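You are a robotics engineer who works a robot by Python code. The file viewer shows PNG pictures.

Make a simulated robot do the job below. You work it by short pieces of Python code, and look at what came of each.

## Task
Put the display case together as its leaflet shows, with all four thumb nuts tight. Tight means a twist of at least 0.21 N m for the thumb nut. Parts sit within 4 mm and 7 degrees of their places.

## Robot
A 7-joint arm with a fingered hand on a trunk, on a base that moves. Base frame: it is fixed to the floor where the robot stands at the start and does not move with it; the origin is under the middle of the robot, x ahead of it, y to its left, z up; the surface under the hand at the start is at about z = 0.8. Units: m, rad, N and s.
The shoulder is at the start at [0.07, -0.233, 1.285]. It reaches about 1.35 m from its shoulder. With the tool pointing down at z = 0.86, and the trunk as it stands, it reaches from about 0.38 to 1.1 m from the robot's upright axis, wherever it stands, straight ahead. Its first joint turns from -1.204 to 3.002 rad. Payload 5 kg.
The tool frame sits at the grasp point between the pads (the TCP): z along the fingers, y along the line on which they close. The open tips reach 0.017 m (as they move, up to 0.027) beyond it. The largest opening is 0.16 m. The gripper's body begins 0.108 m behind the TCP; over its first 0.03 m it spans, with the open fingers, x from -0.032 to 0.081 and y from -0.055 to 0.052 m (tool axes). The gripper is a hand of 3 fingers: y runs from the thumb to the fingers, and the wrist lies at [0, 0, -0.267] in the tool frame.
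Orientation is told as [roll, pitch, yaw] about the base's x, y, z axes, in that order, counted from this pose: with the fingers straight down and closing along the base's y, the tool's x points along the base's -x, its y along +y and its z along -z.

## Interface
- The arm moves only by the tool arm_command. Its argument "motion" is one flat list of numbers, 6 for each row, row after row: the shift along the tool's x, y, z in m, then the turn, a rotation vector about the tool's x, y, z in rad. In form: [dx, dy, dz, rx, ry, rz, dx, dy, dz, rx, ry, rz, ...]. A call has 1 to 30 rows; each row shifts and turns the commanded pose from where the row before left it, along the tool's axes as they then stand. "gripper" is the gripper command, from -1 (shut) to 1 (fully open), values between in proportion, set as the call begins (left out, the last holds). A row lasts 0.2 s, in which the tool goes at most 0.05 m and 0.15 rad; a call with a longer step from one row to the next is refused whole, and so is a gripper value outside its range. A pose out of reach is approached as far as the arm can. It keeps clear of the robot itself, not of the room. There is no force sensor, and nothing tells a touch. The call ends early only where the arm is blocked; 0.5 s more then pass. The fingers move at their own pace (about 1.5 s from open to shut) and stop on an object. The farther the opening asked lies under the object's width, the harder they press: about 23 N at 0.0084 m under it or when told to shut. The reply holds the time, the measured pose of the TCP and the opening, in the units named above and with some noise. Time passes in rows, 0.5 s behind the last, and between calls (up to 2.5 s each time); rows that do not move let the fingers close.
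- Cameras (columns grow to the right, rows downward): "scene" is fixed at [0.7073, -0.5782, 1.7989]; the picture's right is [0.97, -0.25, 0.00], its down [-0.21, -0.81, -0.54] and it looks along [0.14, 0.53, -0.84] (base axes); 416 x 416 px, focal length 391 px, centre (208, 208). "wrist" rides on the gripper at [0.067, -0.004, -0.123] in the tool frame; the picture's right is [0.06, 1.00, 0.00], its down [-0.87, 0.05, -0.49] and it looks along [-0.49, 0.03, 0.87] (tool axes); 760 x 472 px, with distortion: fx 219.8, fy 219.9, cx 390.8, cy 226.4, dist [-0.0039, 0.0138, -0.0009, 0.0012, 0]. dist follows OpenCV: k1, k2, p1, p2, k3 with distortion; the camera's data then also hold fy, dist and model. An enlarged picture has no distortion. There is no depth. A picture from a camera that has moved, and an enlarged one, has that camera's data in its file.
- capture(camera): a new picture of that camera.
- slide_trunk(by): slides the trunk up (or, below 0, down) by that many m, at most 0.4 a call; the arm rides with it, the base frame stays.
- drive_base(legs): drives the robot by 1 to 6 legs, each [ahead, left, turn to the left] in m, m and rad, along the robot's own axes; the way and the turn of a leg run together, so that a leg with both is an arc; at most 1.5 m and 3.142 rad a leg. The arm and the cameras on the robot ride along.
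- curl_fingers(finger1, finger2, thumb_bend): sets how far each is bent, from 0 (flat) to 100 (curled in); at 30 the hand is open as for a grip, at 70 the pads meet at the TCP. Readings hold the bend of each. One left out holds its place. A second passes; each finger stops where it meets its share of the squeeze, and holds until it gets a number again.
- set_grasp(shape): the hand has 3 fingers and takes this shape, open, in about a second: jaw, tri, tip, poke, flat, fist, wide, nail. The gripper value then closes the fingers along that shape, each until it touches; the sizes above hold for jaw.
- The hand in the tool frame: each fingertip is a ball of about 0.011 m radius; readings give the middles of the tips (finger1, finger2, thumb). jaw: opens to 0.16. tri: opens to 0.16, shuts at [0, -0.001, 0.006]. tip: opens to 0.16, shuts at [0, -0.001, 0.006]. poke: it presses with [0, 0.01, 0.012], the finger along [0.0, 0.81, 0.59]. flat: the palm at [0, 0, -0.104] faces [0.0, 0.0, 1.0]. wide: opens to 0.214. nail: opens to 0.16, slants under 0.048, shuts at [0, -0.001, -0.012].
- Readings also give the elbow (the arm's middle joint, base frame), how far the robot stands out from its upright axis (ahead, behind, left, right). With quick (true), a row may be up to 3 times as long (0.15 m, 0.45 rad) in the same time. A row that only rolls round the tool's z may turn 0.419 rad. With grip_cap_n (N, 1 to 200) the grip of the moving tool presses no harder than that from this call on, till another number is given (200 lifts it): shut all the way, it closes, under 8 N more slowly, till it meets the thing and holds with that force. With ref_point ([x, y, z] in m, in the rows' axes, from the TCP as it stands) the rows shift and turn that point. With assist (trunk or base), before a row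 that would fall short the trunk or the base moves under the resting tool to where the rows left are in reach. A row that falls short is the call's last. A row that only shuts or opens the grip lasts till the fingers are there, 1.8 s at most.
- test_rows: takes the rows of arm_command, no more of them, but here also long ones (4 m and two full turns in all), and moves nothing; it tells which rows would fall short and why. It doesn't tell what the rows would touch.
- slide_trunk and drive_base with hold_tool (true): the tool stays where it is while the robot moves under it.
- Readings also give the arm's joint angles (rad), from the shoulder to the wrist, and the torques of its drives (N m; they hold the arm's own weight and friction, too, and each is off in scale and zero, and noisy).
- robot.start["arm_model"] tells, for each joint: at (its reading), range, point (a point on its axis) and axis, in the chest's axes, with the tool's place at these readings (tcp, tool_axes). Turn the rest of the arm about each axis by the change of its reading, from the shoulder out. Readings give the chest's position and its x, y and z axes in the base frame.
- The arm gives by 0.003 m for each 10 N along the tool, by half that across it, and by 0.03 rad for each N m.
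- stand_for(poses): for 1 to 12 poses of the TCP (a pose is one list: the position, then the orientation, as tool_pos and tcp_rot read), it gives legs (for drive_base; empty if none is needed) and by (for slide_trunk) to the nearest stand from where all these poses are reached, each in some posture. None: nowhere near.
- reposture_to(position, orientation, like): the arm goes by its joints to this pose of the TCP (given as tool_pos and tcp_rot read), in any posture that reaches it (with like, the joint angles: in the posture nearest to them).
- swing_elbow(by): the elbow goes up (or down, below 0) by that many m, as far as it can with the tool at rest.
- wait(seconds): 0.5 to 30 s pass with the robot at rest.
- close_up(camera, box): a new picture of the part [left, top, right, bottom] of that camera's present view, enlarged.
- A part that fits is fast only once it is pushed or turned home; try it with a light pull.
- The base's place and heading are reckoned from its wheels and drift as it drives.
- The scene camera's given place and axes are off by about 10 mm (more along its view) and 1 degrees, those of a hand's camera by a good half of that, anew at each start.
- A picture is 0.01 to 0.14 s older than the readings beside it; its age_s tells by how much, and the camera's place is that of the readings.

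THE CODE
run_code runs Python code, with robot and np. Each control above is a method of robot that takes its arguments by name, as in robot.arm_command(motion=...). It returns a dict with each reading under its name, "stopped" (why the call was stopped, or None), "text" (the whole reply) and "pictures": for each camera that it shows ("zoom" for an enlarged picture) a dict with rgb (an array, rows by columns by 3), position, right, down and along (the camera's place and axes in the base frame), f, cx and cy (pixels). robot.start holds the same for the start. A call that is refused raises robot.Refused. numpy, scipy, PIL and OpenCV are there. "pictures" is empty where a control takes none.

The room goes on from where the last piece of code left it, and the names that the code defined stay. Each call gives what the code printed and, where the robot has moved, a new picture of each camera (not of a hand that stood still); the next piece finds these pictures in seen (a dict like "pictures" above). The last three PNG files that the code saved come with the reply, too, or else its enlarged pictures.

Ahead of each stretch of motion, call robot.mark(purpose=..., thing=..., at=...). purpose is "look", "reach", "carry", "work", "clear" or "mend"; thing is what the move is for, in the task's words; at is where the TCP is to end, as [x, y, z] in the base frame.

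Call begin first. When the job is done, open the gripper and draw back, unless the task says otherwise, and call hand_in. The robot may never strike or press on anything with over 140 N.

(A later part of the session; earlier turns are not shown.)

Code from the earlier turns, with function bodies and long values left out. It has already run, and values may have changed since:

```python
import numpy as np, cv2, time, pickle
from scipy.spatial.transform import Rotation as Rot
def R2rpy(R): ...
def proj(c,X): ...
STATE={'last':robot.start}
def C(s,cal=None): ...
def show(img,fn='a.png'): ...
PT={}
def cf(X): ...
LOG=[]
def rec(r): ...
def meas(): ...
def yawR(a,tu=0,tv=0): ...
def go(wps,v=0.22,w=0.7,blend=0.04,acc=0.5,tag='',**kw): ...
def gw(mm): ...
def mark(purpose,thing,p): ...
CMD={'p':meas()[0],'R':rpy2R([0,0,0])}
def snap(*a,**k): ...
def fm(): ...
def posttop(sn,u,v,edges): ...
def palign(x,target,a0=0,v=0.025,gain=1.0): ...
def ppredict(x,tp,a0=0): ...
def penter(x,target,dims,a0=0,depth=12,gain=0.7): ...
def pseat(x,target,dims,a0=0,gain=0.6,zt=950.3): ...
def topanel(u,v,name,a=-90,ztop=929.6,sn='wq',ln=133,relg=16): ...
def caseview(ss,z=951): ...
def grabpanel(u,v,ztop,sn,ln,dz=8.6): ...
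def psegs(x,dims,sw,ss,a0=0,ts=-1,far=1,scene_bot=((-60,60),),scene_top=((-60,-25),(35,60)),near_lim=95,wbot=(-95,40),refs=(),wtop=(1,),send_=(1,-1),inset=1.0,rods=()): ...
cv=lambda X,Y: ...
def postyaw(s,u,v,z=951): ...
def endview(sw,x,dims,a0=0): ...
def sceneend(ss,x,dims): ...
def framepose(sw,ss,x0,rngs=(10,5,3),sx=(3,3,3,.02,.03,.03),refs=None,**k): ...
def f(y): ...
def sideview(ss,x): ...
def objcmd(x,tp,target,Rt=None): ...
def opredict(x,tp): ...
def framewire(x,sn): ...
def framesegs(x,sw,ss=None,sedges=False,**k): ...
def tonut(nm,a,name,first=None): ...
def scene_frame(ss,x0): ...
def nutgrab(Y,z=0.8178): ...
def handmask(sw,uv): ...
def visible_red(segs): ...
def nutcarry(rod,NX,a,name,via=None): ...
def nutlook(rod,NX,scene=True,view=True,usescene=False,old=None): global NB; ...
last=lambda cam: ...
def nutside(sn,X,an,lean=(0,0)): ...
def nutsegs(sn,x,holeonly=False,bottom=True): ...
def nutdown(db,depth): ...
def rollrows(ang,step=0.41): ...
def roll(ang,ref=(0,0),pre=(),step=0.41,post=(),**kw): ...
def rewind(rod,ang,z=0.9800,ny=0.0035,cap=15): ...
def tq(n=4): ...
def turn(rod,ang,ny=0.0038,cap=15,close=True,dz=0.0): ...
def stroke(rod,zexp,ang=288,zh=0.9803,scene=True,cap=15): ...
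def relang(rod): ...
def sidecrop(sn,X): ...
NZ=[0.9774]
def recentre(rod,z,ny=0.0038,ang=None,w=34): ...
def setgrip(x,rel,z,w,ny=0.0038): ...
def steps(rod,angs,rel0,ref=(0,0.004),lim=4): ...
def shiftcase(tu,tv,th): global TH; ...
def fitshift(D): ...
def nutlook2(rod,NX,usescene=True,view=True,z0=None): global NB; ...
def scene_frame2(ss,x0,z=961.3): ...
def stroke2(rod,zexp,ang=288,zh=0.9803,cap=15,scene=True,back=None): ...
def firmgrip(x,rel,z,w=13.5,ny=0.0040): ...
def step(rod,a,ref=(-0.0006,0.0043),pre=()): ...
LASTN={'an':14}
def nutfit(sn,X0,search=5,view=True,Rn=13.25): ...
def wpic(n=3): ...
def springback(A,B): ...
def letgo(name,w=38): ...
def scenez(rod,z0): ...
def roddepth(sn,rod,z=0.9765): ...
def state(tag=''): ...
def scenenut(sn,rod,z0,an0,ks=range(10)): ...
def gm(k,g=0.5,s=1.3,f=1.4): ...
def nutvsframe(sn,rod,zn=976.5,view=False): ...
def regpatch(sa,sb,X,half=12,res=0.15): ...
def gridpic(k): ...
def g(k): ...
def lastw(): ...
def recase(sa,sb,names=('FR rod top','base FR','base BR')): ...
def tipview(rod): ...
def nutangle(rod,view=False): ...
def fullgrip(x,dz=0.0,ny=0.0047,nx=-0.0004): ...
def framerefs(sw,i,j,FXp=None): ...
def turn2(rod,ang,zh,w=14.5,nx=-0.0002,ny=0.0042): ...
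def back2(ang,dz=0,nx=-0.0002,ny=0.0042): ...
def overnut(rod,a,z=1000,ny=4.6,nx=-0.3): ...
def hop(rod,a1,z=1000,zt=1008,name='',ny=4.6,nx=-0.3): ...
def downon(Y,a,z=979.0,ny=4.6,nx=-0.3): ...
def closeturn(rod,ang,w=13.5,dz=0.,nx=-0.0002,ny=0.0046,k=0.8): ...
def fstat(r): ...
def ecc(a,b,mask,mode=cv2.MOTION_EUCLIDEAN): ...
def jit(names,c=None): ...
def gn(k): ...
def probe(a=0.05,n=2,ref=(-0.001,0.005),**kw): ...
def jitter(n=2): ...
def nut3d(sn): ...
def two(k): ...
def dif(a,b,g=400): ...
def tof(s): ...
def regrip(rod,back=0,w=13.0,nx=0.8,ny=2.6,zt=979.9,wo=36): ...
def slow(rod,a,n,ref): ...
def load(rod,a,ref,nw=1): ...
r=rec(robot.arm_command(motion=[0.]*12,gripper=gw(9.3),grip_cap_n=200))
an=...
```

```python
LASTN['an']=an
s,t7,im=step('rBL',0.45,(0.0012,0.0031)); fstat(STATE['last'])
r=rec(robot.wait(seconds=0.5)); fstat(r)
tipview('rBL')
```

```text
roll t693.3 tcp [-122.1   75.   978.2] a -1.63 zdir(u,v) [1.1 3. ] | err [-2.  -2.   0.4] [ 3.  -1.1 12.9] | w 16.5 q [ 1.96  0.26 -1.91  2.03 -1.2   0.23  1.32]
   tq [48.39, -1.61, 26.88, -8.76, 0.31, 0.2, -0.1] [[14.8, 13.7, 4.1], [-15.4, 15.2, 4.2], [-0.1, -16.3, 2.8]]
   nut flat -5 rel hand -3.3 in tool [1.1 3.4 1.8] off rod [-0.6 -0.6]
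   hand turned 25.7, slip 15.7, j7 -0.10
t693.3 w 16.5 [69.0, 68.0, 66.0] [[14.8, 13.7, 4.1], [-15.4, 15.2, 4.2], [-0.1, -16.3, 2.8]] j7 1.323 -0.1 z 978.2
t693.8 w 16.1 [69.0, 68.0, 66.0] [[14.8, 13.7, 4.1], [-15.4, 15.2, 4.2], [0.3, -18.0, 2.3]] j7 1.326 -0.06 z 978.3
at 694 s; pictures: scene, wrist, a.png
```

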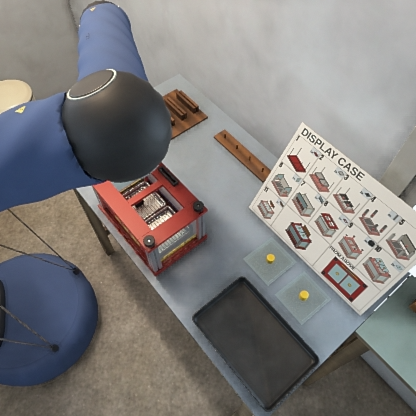

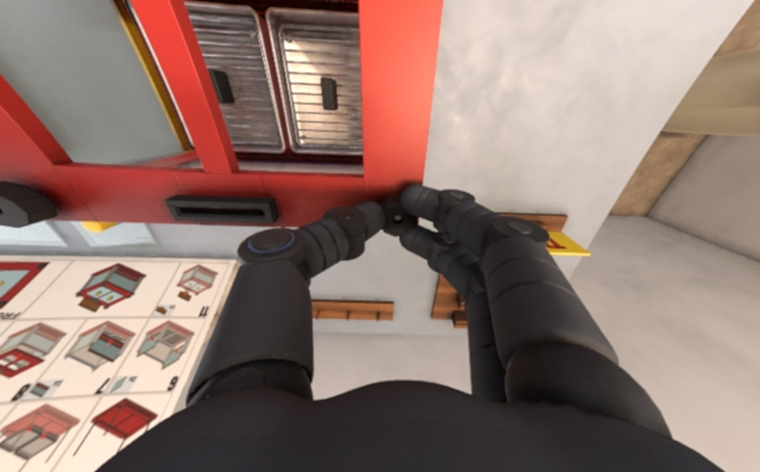

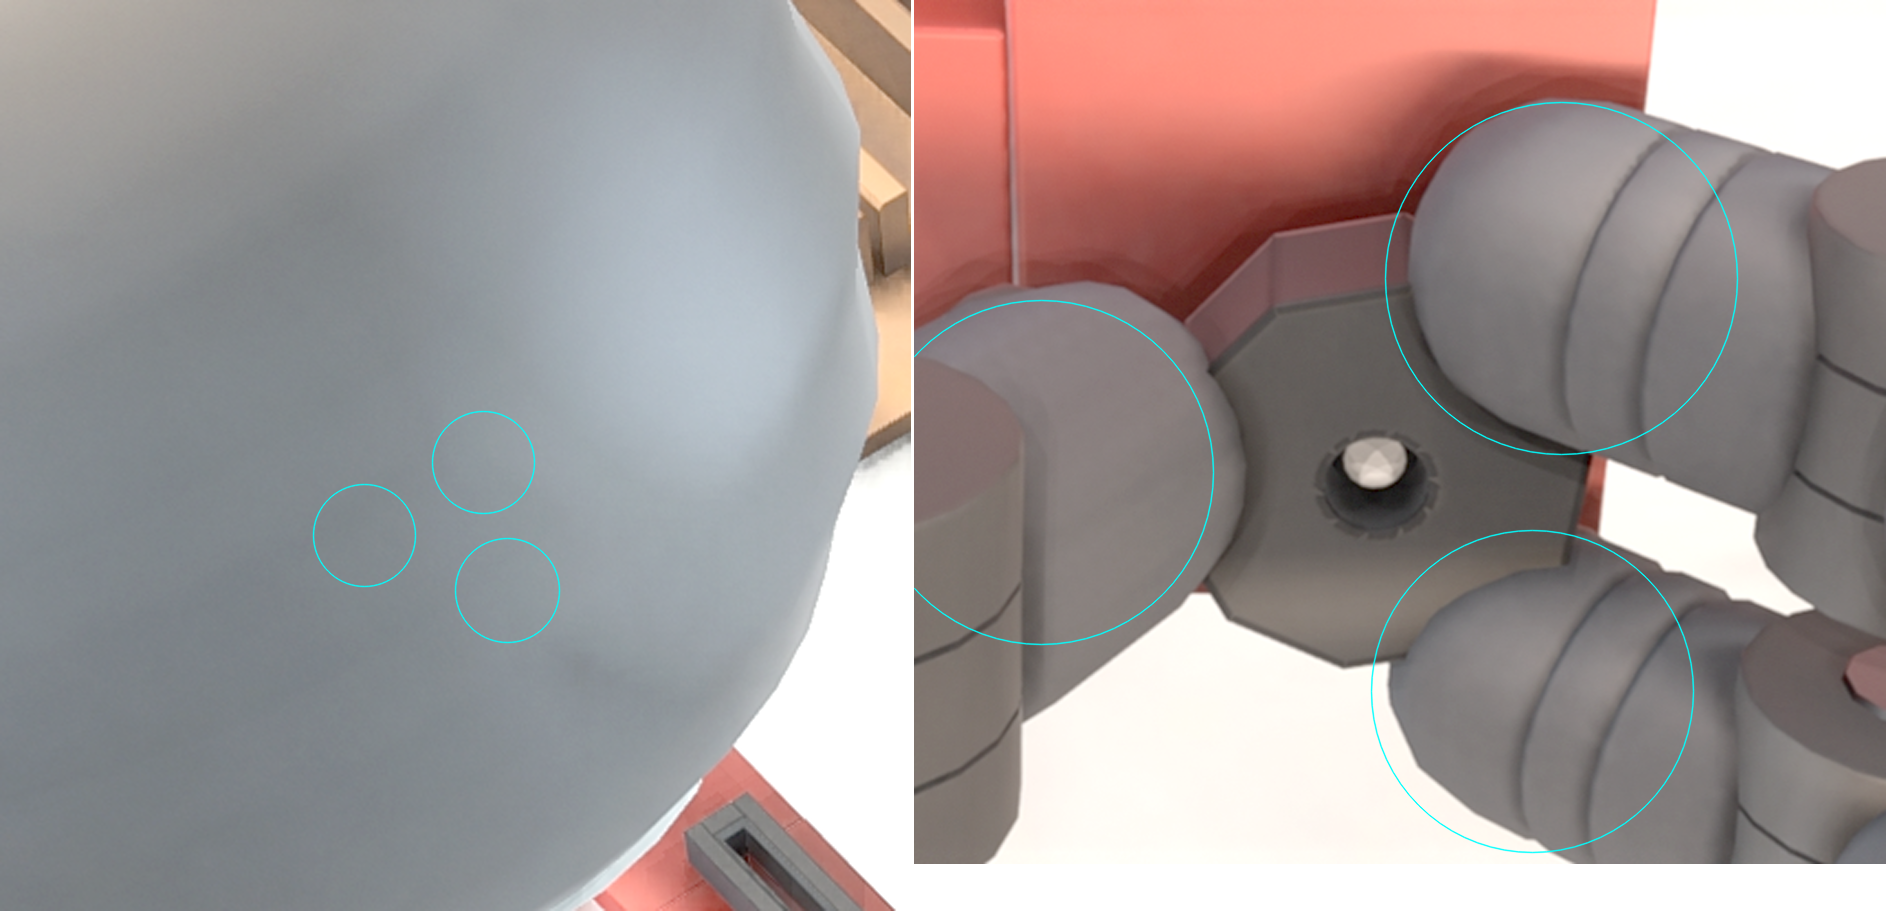

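```python
s,t7,im=step('rBL',0.3,(0.0012,0.0033)); fstat(STATE['last'])
m=tq(2); fstat(STATE['last'])
q0=STATE['last']['joint angles']
A,B=letgo('first thumb nut',38); q1=STATE['last']['joint angles']; print(np.round((np.array(q1)-q0)*1e3))
an,z,x,im=nutangle('rBL'); h=roddepth(lastw(),'rBL'); print(h[:5]); fstat(STATE['last']); show(h[5])
```

```text
roll t694.9 tcp [-122.4   73.4  980.4] a -19.33 zdir(u,v) [ 1.8 -3.8] | err [-2.5 -2.6  2.6] [-3.8 -1.8  3.9] | w 13.9 q [ 1.93  0.26 -1.88  2.03 -1.24  0.22  1.63]
   tq [51.18, 0.82, 27.55, -11.87, 0.03, -0.73, -0.35] [[15.1, 11.9, 4.8], [-15.2, 15.3, 6.4], [0.6, -16.4, 3.5]]
   nut flat -7 rel hand 12.4 in tool [-1.5  3.9  3. ] off rod [0.  0.8]
   hand turned 17.5, slip 15.5, j7 -0.35
t694.9 w 13.9 [70.0, 68.0, 67.0] [[15.1, 11.9, 4.8], [-15.2, 15.3, 6.4], [0.6, -16.4, 3.5]] j7 1.63 -0.35 z 980.4
   j7 torque [-0.3, -0.31] mean -0.30
t695.9 w 13.2 [70.0, 68.0, 67.0] [[15.1, 11.9, 4.8], [-15.2, 15.3, 6.4], [0.3, -16.2, 3.3]] j7 1.627 -0.31 z 980.8
open t697.4 tcp [-122.1   73.3  979.9] a -19.33 zdir(u,v) [-0.3 -0.9] | err [-2.1 -2.6  2.1] [-0.9  0.3  3.9] | w 37.5 q [ 1.93  0.26 -1.87  2.02 -1.24  0.22  1.63]
   j7 -0.31 -> -0.27
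   hand turned (mrad, u v z) [ 2.1  0.2 -1.2] shift [-0.2  0.1  0.2] n 285 med res 0.42 => twist 0.04 N m
[ 0.  0.  2. -1.  0.  2.  1.]
   nut flat -6 rel hand 13.3 in tool [-0.3  3.4  3.2] off rod [ 0.3 -0.2]
(np.float64(4.0999999999999925), np.float64(0.09999999999999992), np.float64(-7.3098064271293675), np.float64(12.996136345941824), np.float64(-19.346001922280127))
t697.4 w 37.5 [60.0, 61.0, 61.0] [[14.9, 30.7, 5.5], [-15.9, 29.5, 5.4], [0.3, -29.9, 5.8]] j7 1.628 -0.27 z 979.9
at 697 s; pictures: scene, wrist, a.png
```

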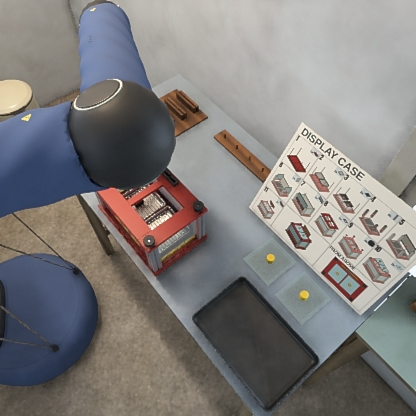

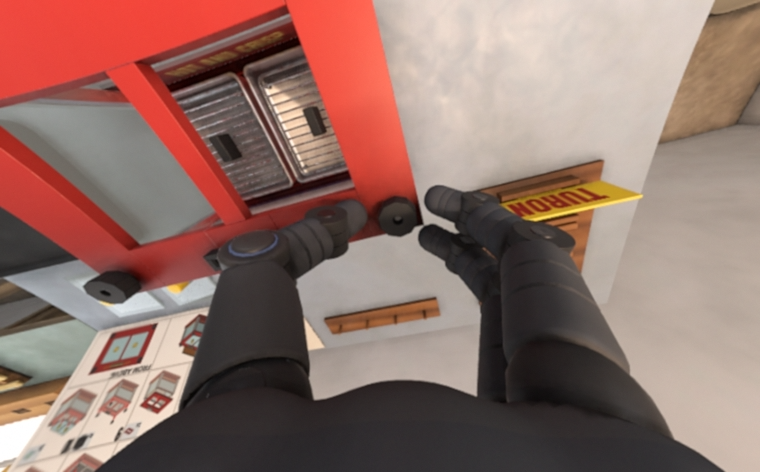

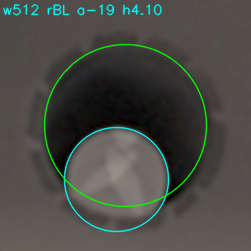

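```python
def sceneflat(rod):
    X=np.r_[PT[rod][:2],0.9763]; uv=proj(C('s0'),X)/6; snap('sfl','scene',(uv[0]-34,uv[1]-34,uv[0]+35,uv[1]+35))
    Y,an,ap,im=nutfit('sfl',X,3); return an,im
anF,im=sceneflat('rFL'); print(anF); show(im)
a0=np.degrees(R2rpy(CMD['R'])[2]-TH); a1=anF+36*np.round((125-anF)/36); print(a0,a1)
p0,up,e,p1,R1=hop('rFL',a1,z=999,zt=1006,ny=2.6,nx=0.6)
wps=[(up,CMD['R'],0.12)]+[(up+(e-up)*f,yawR(a0+(a1-a0)*f)) for f in (0.5,1.0)]+[(p1,R1,0.08)]
mark('reach','second thumb nut',p1)
r=go(wps,v=0.22,w=0.73,blend=[0.008,0.04,0.004],gripper=gw(36))
snap('wF1','wrist',(335,130,461,250),S=5)
Y,an,ap,im=nutfit('wF1',np.r_[PT['rFL'][:2],0.9763],4,Rn=13.25); p,R=fm(); print(an,ap,np.round(R.T@(Y-p)*1e3,1),cf(Y)*1e3)
for rod in ['rBL','rBR','rFR']:
    try: print(rod); scenez(rod,0.9763)
    except Exception as e: print(e)
```

```text
15.0
-19.554130640997634 123.0
 t701.9 tcp [-126.5  -73.6 1001.1] a 123.22 zdir(u,v) [ 1.4 -0.3] | err [-1.6 -1.   2.1] [-0.3 -1.4  3.9] | w 36.4 q [ 2.09  0.33 -1.92  2.38 -1.11  0.21 -0.59]
3.0 13.05 [ 1.4  1.7 25.1] [-124.6273  -75.0824  976.3   ]
rBL
   scene z 976.35 miss [-0.04 -0.09]
rBR
   scene z 976.34 miss [0.01 0.01]
rFR
   scene z 976.24 miss [-0.01 -0.02]
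at 702 s; pictures: scene, wrist, a.png
```

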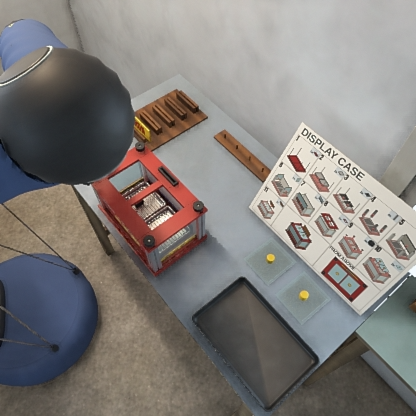

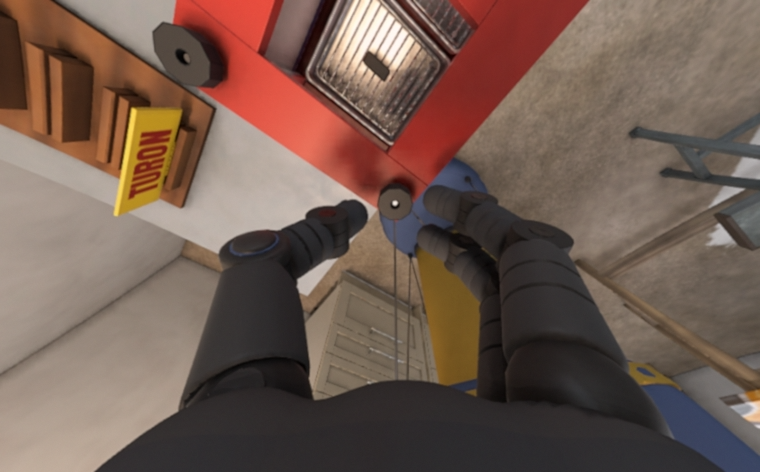

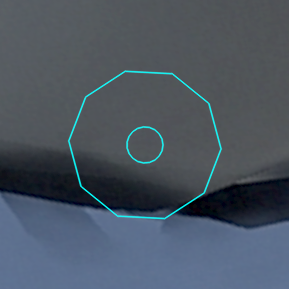

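```python
t,R1=downon(Y,111,977.9,ny=2.7,nx=0.6)
r=go([(np.r_[t[:2],0.992],R1),(t,R1)],v=0.08,w=0.6,blend=0.003,acc=0.3)
NZ[0]=0.9763; an,z,x,im=nutangle('rFL'); print(roddepth(lastw(),'rFL')[:5]); fstat(r)
```

```text
t703.0 tcp [-126.9  -73.1  981.3] a 111.13 zdir(u,v) [-3.6 -4.6] | err [-2.5 -2.   3.4] [-4.6  3.6  2.3] | w 36.4 q [ 2.05  0.32 -1.94  2.37 -1.1   0.18 -0.38]
   nut flat 3 rel hand -0.0 in tool [0.5 2.7 5.3] off rod [-0.3 -0.6]
(np.float64(4.249999999999992), np.float64(-0.050000000000000044), np.float64(3.0434743304336704), np.float64(13.075693880115374), np.float64(111.02780254527279))
t703.0 w 36.4 [61.0, 61.0, 61.0] [[15.0, 29.0, 6.7], [-15.4, 28.0, 5.7], [0.3, -29.9, 5.8]] j7 -0.384 -0.28 z 981.3
at 703 s; pictures: scene, wrist, 2688_zoom.png, 2689_zoom.png
```

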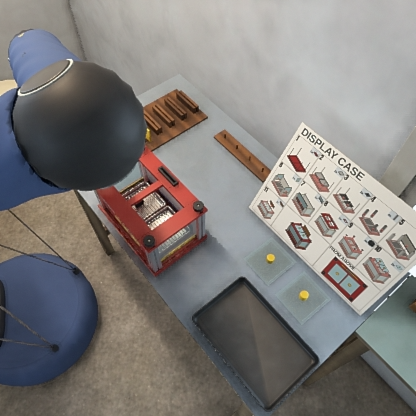

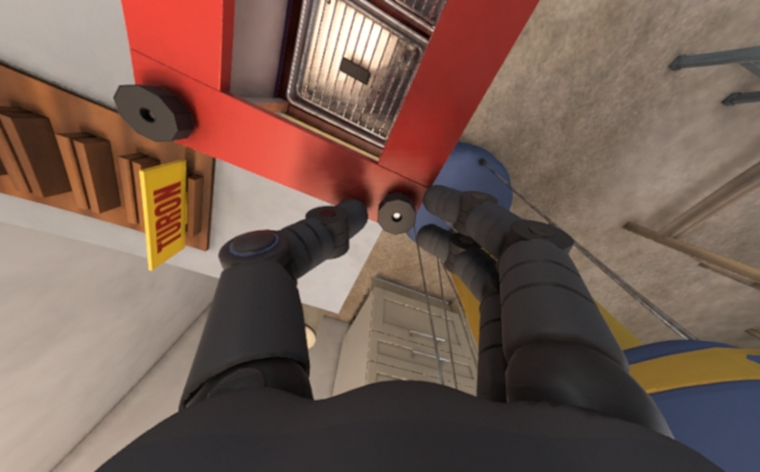

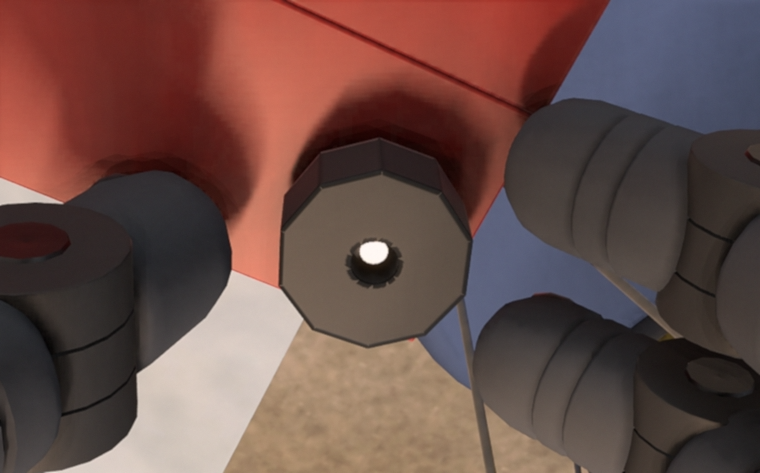

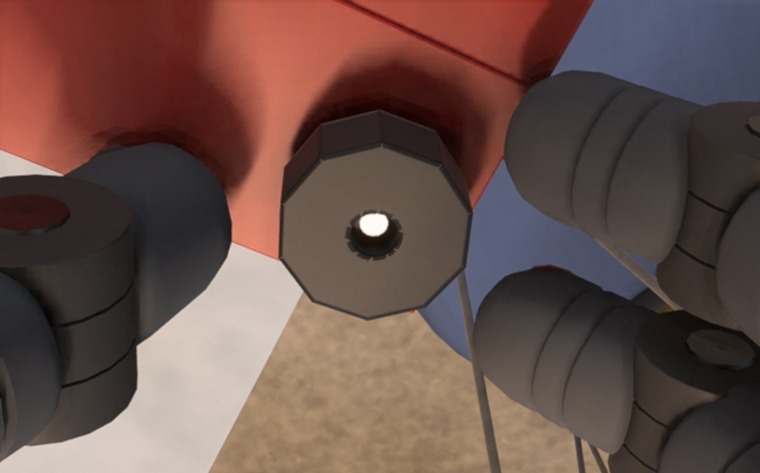

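```python
mark('work','second thumb nut',CMD['p'])
r=roll(0,(0,0),pre=[(0,0,0.0011,0,0,0)]+[(0,)*6]*4,gripper=gw(11.5),grip_cap_n=200); fstat(r)
an,z,x,im=nutangle('rFL'); LASTN['an']=an
if r['gripper_width']>0.018:
    r=slow('rFL',0.25,2,(0.0008,0.0032)); m=tq(1)
```

```text
roll t704.5 tcp [-126.7  -73.4  980.3] a 111.25 zdir(u,v) [-3.6 -4.6] | err [-2.3 -2.4  3.5] [-4.6  3.6  4.3] | w 17.5 q [ 2.05  0.32 -1.94  2.37 -1.1   0.18 -0.39]
   tq [42.55, 0.18, 18.5, -9.71, -1.23, 0.03, -0.24] [[14.7, 18.8, 6.8], [-14.7, 15.6, 4.9], [0.1, -18.8, 3.8]]
t704.5 w 17.5 [66.0, 68.0, 66.0] [[14.7, 18.8, 6.8], [-14.7, 15.6, 4.9], [0.1, -18.8, 3.8]] j7 -0.386 -0.24 z 980.3
   nut flat 4 rel hand 0.8 in tool [1.2 3.  4.3] off rod [ 0.4 -1. ]
at 705 s; pictures: scene, wrist, 2693_zoom.png, 2694_zoom.png
```

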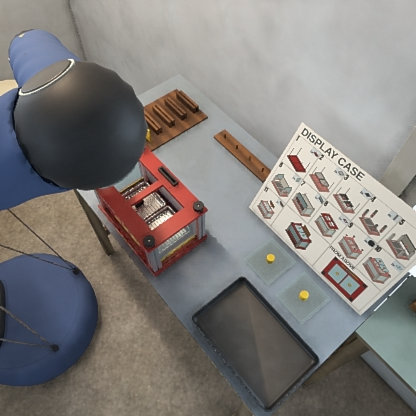

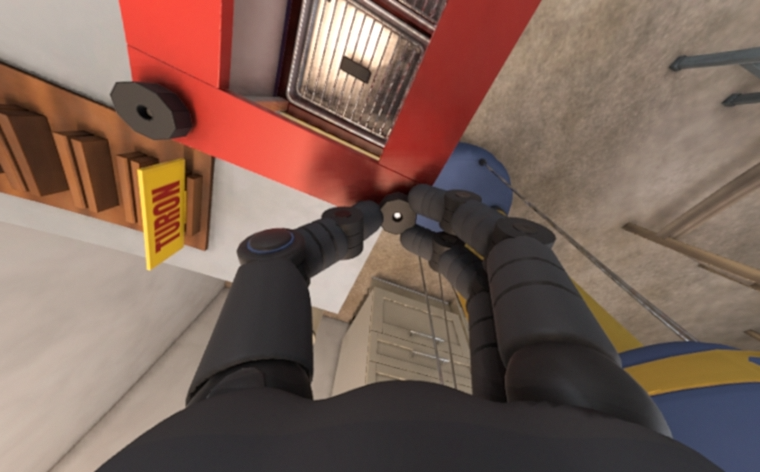

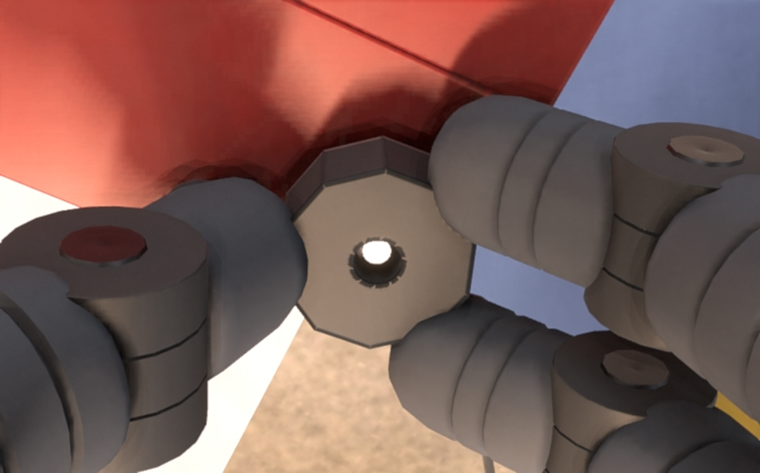

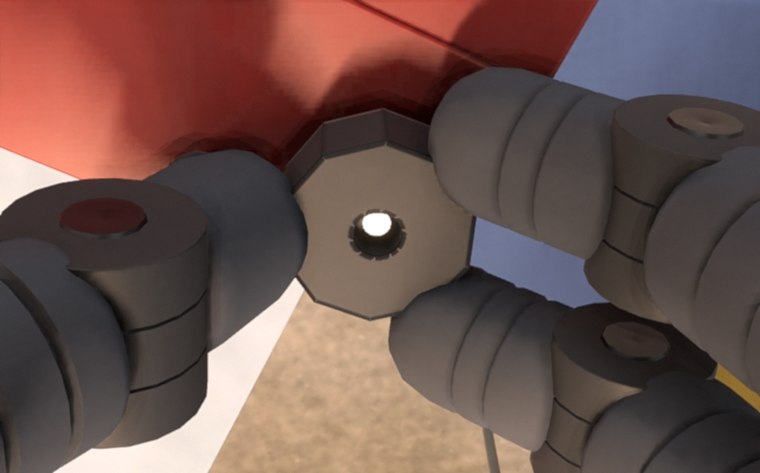

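```python
r=slow('rFL',0.25,2,(0.0010,0.0031)); m=tq(1); fstat(STATE['last'])
```

```text
roll t705.3 tcp [-127.3  -72.   979.9] a 97.10 zdir(u,v) [-1.9 -1.2] | err [-3.6 -1.4  3.1] [-1.2  1.9  7.3] | w 17.3 q [ 2.05  0.32 -1.94  2.38 -1.11  0.17 -0.14]
   tq [41.49, 0.28, 20.12, -8.18, -1.02, 0.3, -0.4] [[14.8, 17.5, 6.5], [-14.7, 15.6, 4.9], [0.1, -18.8, 3.8]]
   nut flat -4 rel hand 7.0 in tool [1.5 3.  3.5] off rod [0.1 0.2]
   hand 14.2 nut 8.0 dq [ -2.   4.   5.   1.  -5.  -6. 248.]
t705.3 w 17.3 [66.0, 68.0, 66.0] [[14.8, 17.5, 6.5], [-14.7, 15.6, 4.9], [0.1, -18.8, 3.8]] j7 -0.138 -0.4 z 979.9
   j7 torque [-0.31] mean -0.31
t705.8 w 17.3 [66.0, 68.0, 66.0] [[14.8, 17.5, 6.5], [-14.7, 15.6, 4.9], [0.1, -18.8, 3.8]] j7 -0.138 -0.31 z 979.9
at 706 s; pictures: scene, wrist, 2699_zoom.png, 2700_zoom.png
```

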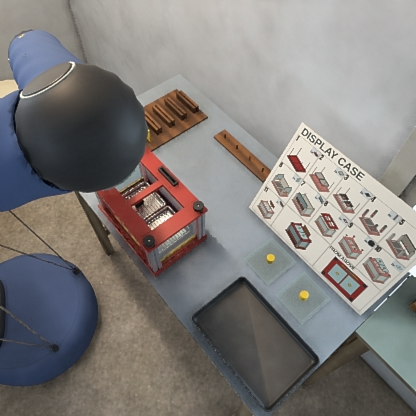

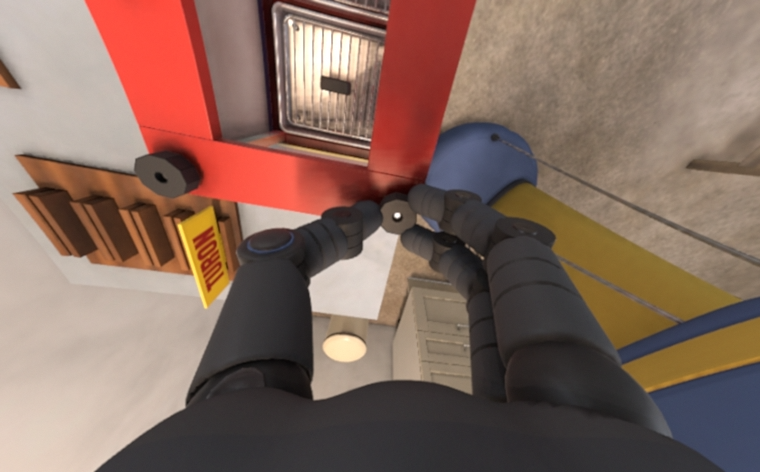

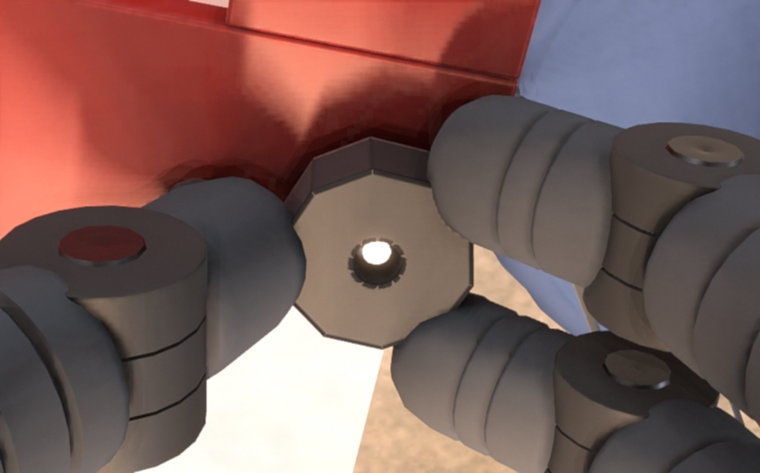

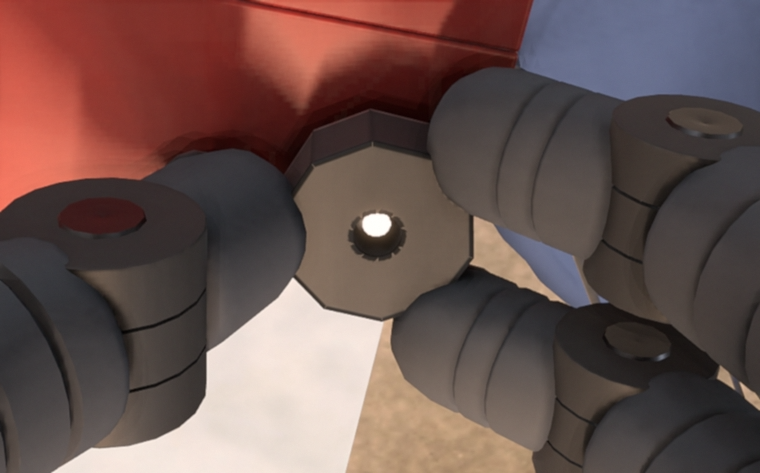

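```python
tot=8
for i in range(4):
    s,t7,im=step('rFL',0.45,(0.0012,0.0031)); tot+=25.8-s; fstat(STATE['last']); print('   total',round(tot))
    if s>15 or STATE['last']['gripper_width']<0.0155: break
tipview('rFL')
```

```text
roll t706.9 tcp [-124.5  -72.5  979.9] a 71.43 zdir(u,v) [0.6 1.9] | err [-2.2 -2.2  3.1] [ 1.9 -0.6  9.3] | w 17.6 q [ 2.04  0.32 -1.93  2.38 -1.12  0.16  0.31]
   tq [41.69, -0.12, 21.56, -8.03, 0.35, 0.58, -0.24] [[15.4, 16.2, 5.2], [-15.0, 17.7, 4.1], [0.1, -18.8, 3.8]]
   nut flat -17 rel hand -16.4 in tool [-0.1  2.7  3.9] off rod [-0.9  0.4]
   hand turned 25.7, slip 12.7, j7 -0.24
t706.9 w 17.6 [67.0, 67.0, 66.0] [[15.4, 16.2, 5.2], [-15.0, 17.7, 4.1], [0.1, -18.8, 3.8]] j7 0.307 -0.24 z 979.9
   total 21
roll t707.8 tcp [-123.4  -73.4  978.8] a 45.64 zdir(u,v) [-3.5 -0.7] | err [-2.6 -2.9  2. ] [-0.7  3.5  9.3] | w 17.7 q [ 2.03  0.34 -1.92  2.38 -1.13  0.16  0.75]
   tq [42.25, -1.58, 22.16, -9.01, 0.45, 0.21, 0.02] [[14.9, 16.4, 4.9], [-15.3, 19.0, 4.5], [0.1, -18.8, 3.8]]
   nut flat -3 rel hand -12.6 in tool [0.  3.2 2.8] off rod [-0.2 -0.2]
   hand turned 25.8, slip 3.8, j7 0.02
t707.8 w 17.7 [68.0, 66.0, 66.0] [[14.9, 16.4, 4.9], [-15.3, 19.0, 4.5], [0.1, -18.8, 3.8]] j7 0.752 0.02 z 978.8
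   total 43
roll t708.7 tcp [-121.9  -73.2  979.2] a 19.75 zdir(u,v) [-2.5 -2. ] | err [-2.3 -1.8  2.4] [-1.9  2.5  7.3] | w 17.5 q [ 2.02  0.34 -1.91  2.38 -1.15  0.16  1.2 ]
   tq [41.19, -1.51, 19.71, -10.21, -0.15, -0.73, 0.09] [[14.9, 16.4, 4.9], [-14.7, 19.7, 5.8], [0.1, -18.8, 3.8]]
   nut flat 15 rel hand -4.8 in tool [-0.1  3.8  2.8] off rod [-0.3  0.2]
   hand turned 25.8, slip 7.8, j7 0.09
t708.7 w 17.5 [68.0, 66.0, 66.0] [[14.9, 16.4, 4.9], [-14.7, 19.7, 5.8], [0.1, -18.8, 3.8]] j7 1.201 0.09 z 979.2
   total 61
roll t709.9 tcp [-121.5  -76.1  980.1] a -5.86 zdir(u,v) [-1.6 -5.9] | err [-2.6 -3.5  3.3] [-5.9  1.6 10.3] | w 16.2 q [ 2.02  0.34 -1.91  2.38 -1.15  0.17  1.65]
   tq [41.66, -0.96, 22.28, -13.69, -0.49, -2.13, -0.24] [[14.3, 12.2, 4.4], [-15.5, 17.6, 4.8], [-0.7, -16.3, 3.2]]
   nut flat 12 rel hand 18.0 in tool [-1.4  5.   2.9] off rod [-0.4  0.3]
   hand turned 25.7, slip 22.7, j7 -0.24
t709.9 w 16.2 [69.0, 67.0, 67.0] [[14.3, 12.2, 4.4], [-15.5, 17.6, 4.8], [-0.7, -16.3, 3.2]] j7 1.649 -0.24 z 980.1
   total 64
at 710 s; pictures: scene, wrist, a.png
```

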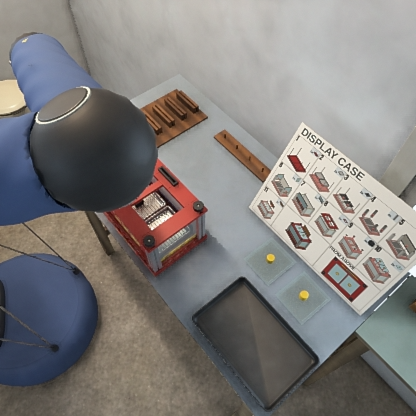

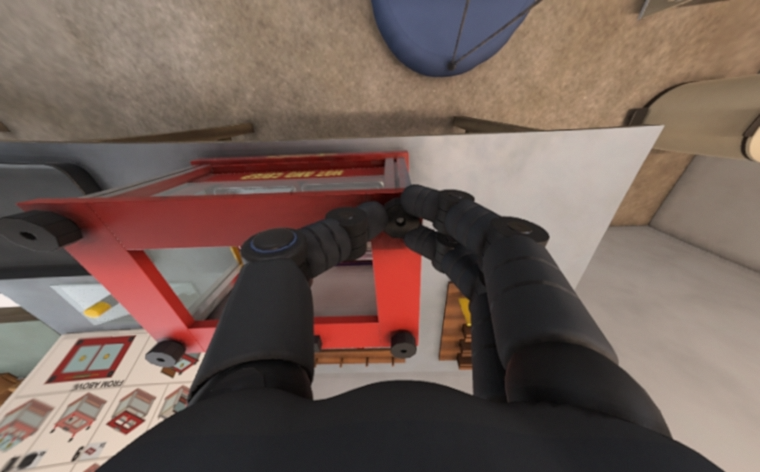

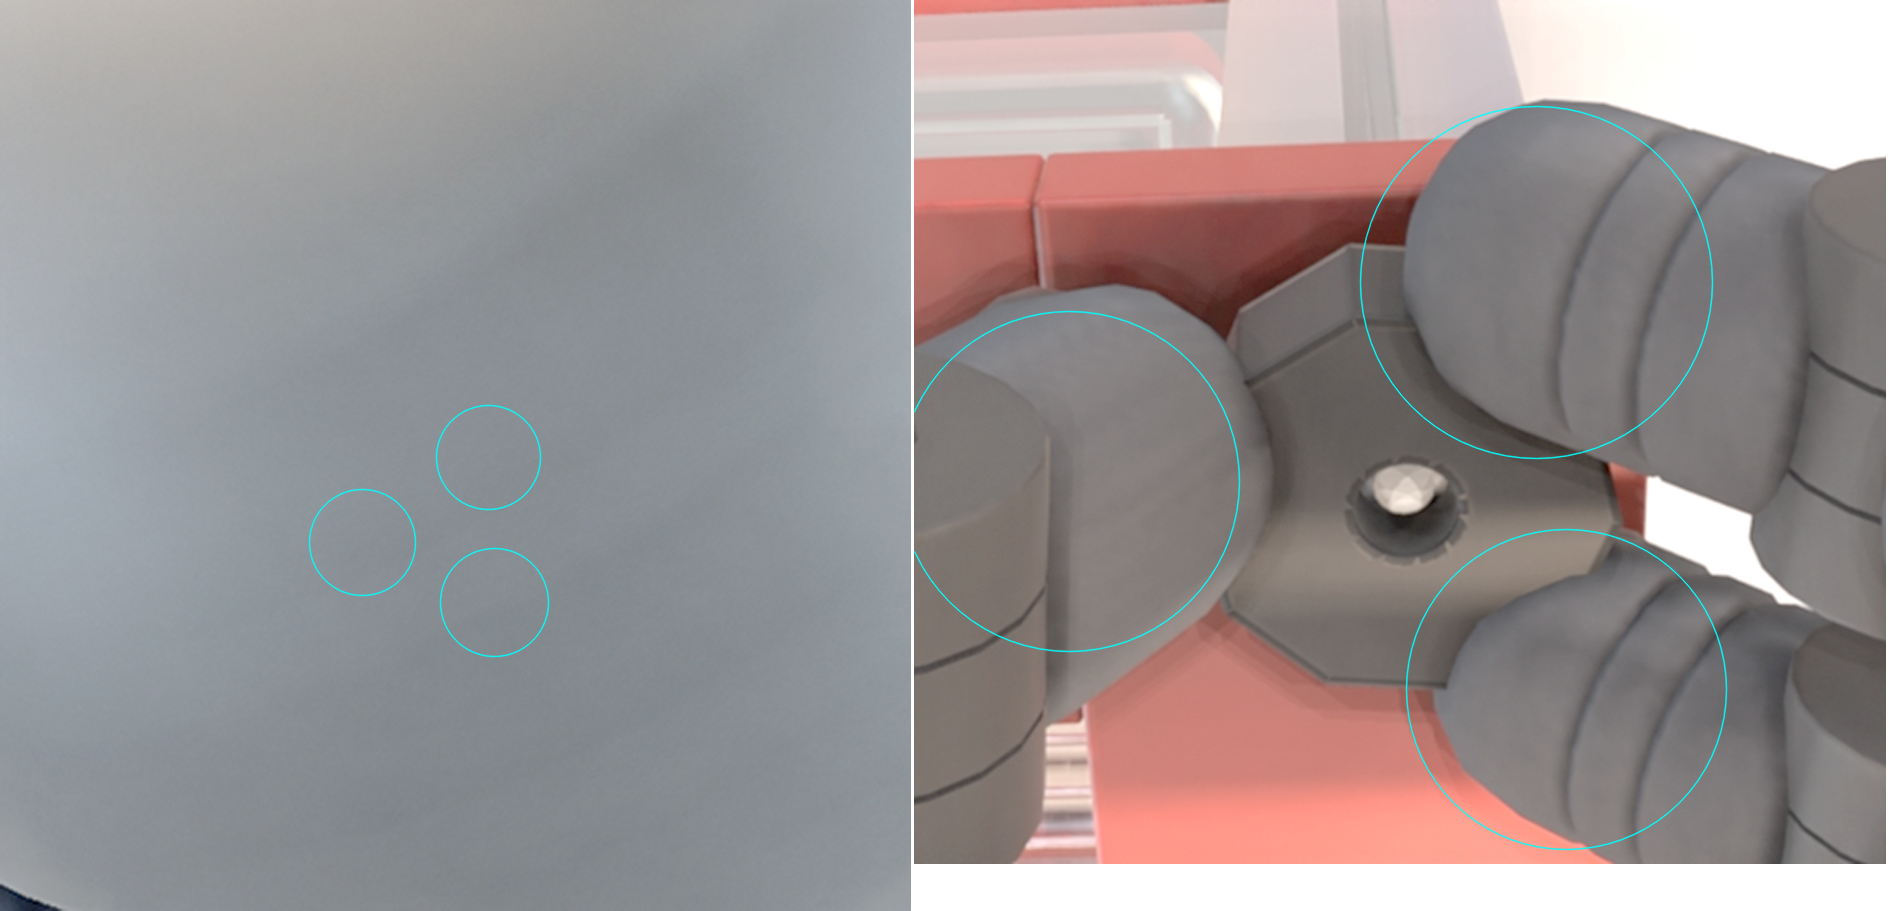

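```python
anB,im=sceneflat('rBR'); print(anB); show(im)
mark('clear','second thumb nut',CMD['p']+[0,0,0.028])
r=rec(robot.arm_command(motion=[0.]*6,gripper=gw(36),grip_cap_n=200)); an,z,x,im=nutangle('rFL'); print(roddepth(lastw(),'rFL')[:5])
a0=np.degrees(R2rpy(CMD['R'])[2]-TH); a1=anB+36*np.round((120-anB)/36); print(a0,a1)
p0,up,e,p1,R1=hop('rBR',a1,z=999,zt=1006,ny=2.6,nx=0.8)
wps=[(up,CMD['R'],0.12)]+[(up+(e-up)*f,yawR(a0+(a1-a0)*f)) for f in (0.5,1.0)]+[(p1,R1,0.08)]
mark('reach','third thumb nut',p1)
r=go(wps,v=0.22,w=0.73,blend=[0.008,0.04,0.004])
snap('wR1','wrist',(335,130,461,250),S=5)
Y,an,ap,im=nutfit('wR1',np.r_[PT['rBR'][:2],0.9763],4,Rn=13.25); p,R=fm(); print(an,ap,np.round(R.T@(Y-p)*1e3,1),cf(Y)*1e3)
```

```text
4.0
   nut flat 12 rel hand -17.9 in tool [0.3 5.1 3.4] off rod [-0.4  0.6]
(np.float64(3.949999999999993), np.float64(0.24999999999999983), np.float64(11.84962650920002), np.float64(13.00027951786311), np.float64(-6.087580357095191))
-6.456348001818736 112.0
 t715.2 tcp [122.4  75.9 999.2] a 112.62 zdir(u,v) [-3.2 -0.2] | err [-2.9 -1.7  0.2] [-0.2  3.2 10.9] | w 36.0 q [ 2.12  0.54 -2.19  1.94 -1.11  0.33 -1.09]
4.0 13.05 [ 2.6  2.8 23.6] [125.4574  74.5646 976.3   ]
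at 715 s; pictures: scene, wrist, a.png
```

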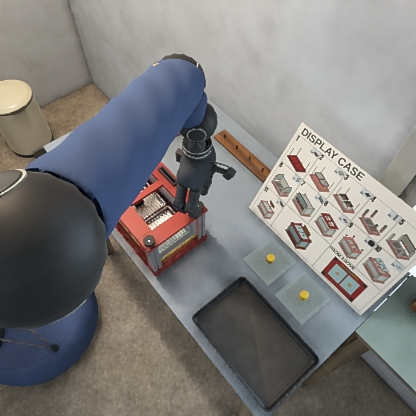

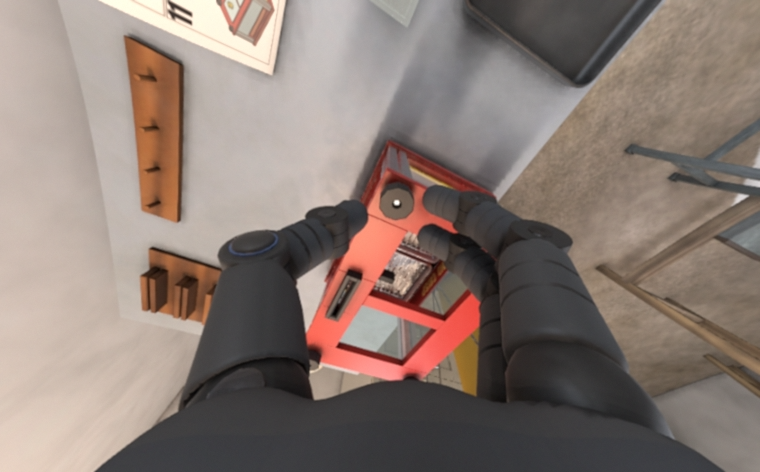

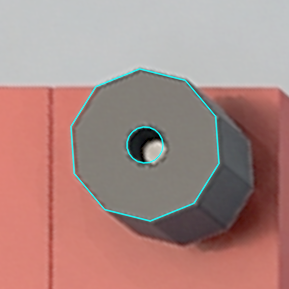

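```python
t,R1=downon(Y,112,977.8,ny=2.6,nx=0.8)
r=go([(np.r_[t[:2],0.992],R1),(t,R1)],v=0.08,w=0.6,blend=0.003,acc=0.3)
an,z,x,im=nutangle('rBR'); print(roddepth(lastw(),'rBR')[:5]); fstat(r)
```

```text
t716.4 tcp [122.4  77.1 979.7] a 112.51 zdir(u,v) [-2.4 -2.1] | err [-4.6 -1.   1.9] [-2.1  2.4  8.9] | w 36.2 q [ 2.09  0.53 -2.2   1.94 -1.1   0.3  -1.09]
   nut flat 4 rel hand -0.4 in tool [0.9 2.6 3.2] off rod [-0.4 -0.5]
(np.float64(4.349999999999992), np.float64(-0.050000000000000044), np.float64(4.0429134210251805), np.float64(13.02620933005349), np.float64(112.44618353270023))
t716.4 w 36.2 [61.0, 61.0, 61.0] [[15.3, 29.7, 6.8], [-15.1, 28.8, 5.9], [-0.1, -29.8, 4.6]] j7 -1.087 -0.18 z 979.7
at 716 s; pictures: scene, wrist, 2748_zoom.png, 2749_zoom.png
```

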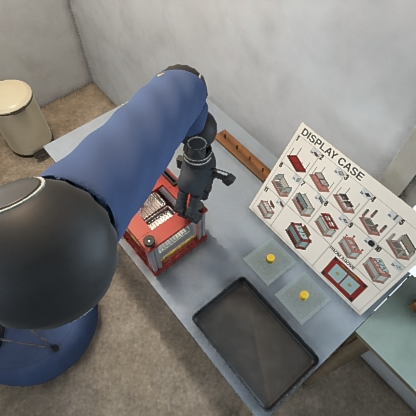

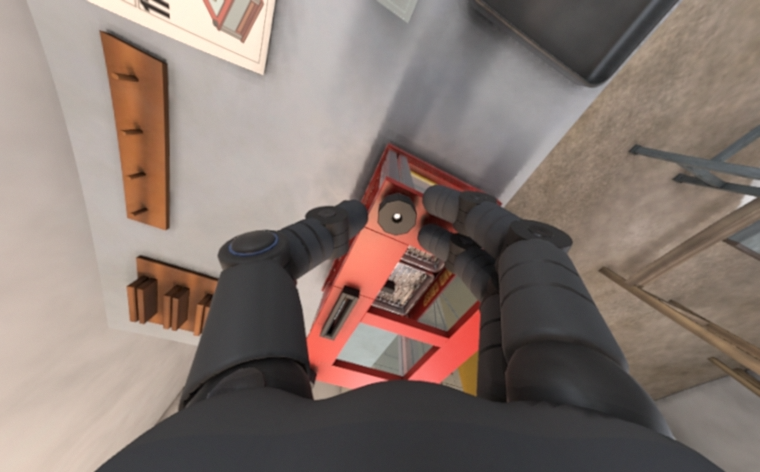

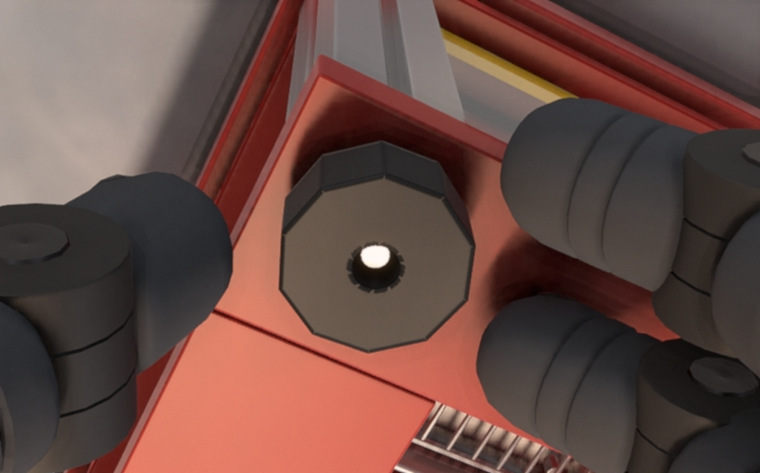

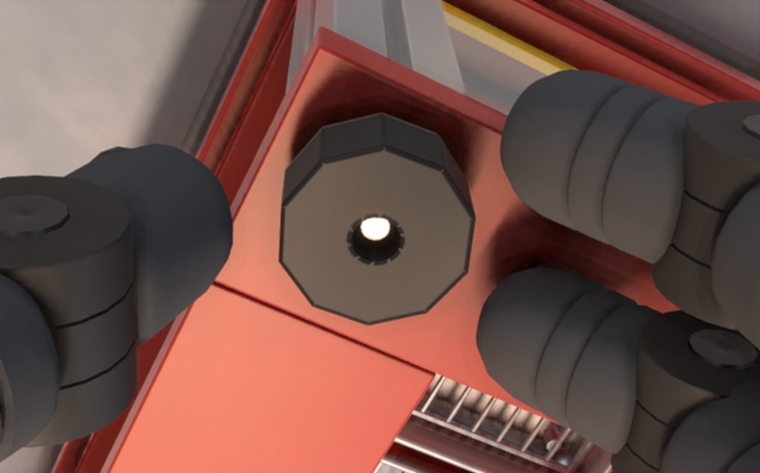

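```python
mark('work','third thumb nut',CMD['p'])
r=rec(robot.arm_command(motion=[0.]*24,gripper=gw(11.5),grip_cap_n=200)); fstat(r)
an,z,x,im=nutangle('rBR'); LASTN['an']=an; tot=0
if r['gripper_width']>0.0168:
  for i in range(5):
    s,t7,im=step('rBR',0.42,(0.0012,0.0031)); tot+=24-s; fstat(STATE['last']); print('   total',round(tot))
    if s>17 or STATE['last']['gripper_width']<0.0155: break
tipview('rBR')
```

```text
t718.1 w 17.0 [68.0, 68.0, 66.0] [[14.9, 15.8, 5.4], [-14.9, 14.7, 5.1], [-0.2, -17.9, 3.9]] j7 -1.086 -0.18 z 978.4
   nut flat 4 rel hand -0.5 in tool [1.1 3.6 1.9] off rod [0.2 0.3]
roll t719.1 tcp [125.5  77.5 978.5] a 88.39 zdir(u,v) [-6.1 -2.8] | err [-2.6 -1.3  0.7] [-2.8  6.1  7.9] | w 16.9 q [ 2.08  0.55 -2.17  1.93 -1.12  0.29 -0.68]
   tq [49.79, -4.64, 23.8, -12.54, -0.65, 0.34, -0.42] [[14.9, 15.8, 5.4], [-15.3, 15.8, 4.0], [-0.2, -17.9, 3.9]]
   nut flat -16 rel hand 3.5 in tool [0.6 4.  2.3] off rod [ 0.6 -0.9]
   hand turned 24.0, slip 4.0, j7 -0.42
t719.1 w 16.9 [68.0, 67.0, 66.0] [[14.9, 15.8, 5.4], [-15.3, 15.8, 4.0], [-0.2, -17.9, 3.9]] j7 -0.677 -0.42 z 978.5
   total 20
roll t720.2 tcp [127.1  76.5 979.3] a 64.32 zdir(u,v) [0. 0.] | err [-2.4 -2.5  1.5] [0.  0.  7.9] | w 14.4 q [ 2.04  0.56 -2.12  1.93 -1.17  0.27 -0.27]
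   tq [48.94, -6.54, 27.44, -9.53, -0.39, 0.7, -0.33] [[14.6, 12.1, 4.8], [-15.3, 15.8, 4.0], [0.2, -15.8, 5.1]]
   nut flat 8 rel hand 15.8 in tool [-0.8  4.   3. ] off rod [-0.1 -0.6]
   hand turned 24.2, slip 12.2, j7 -0.33
t720.2 w 14.4 [69.0, 68.0, 67.0] [[14.6, 12.1, 4.8], [-15.3, 15.8, 4.0], [0.2, -15.8, 5.1]] j7 -0.267 -0.33 z 979.3
   total 32
at 720 s; pictures: scene, wrist, a.png
```

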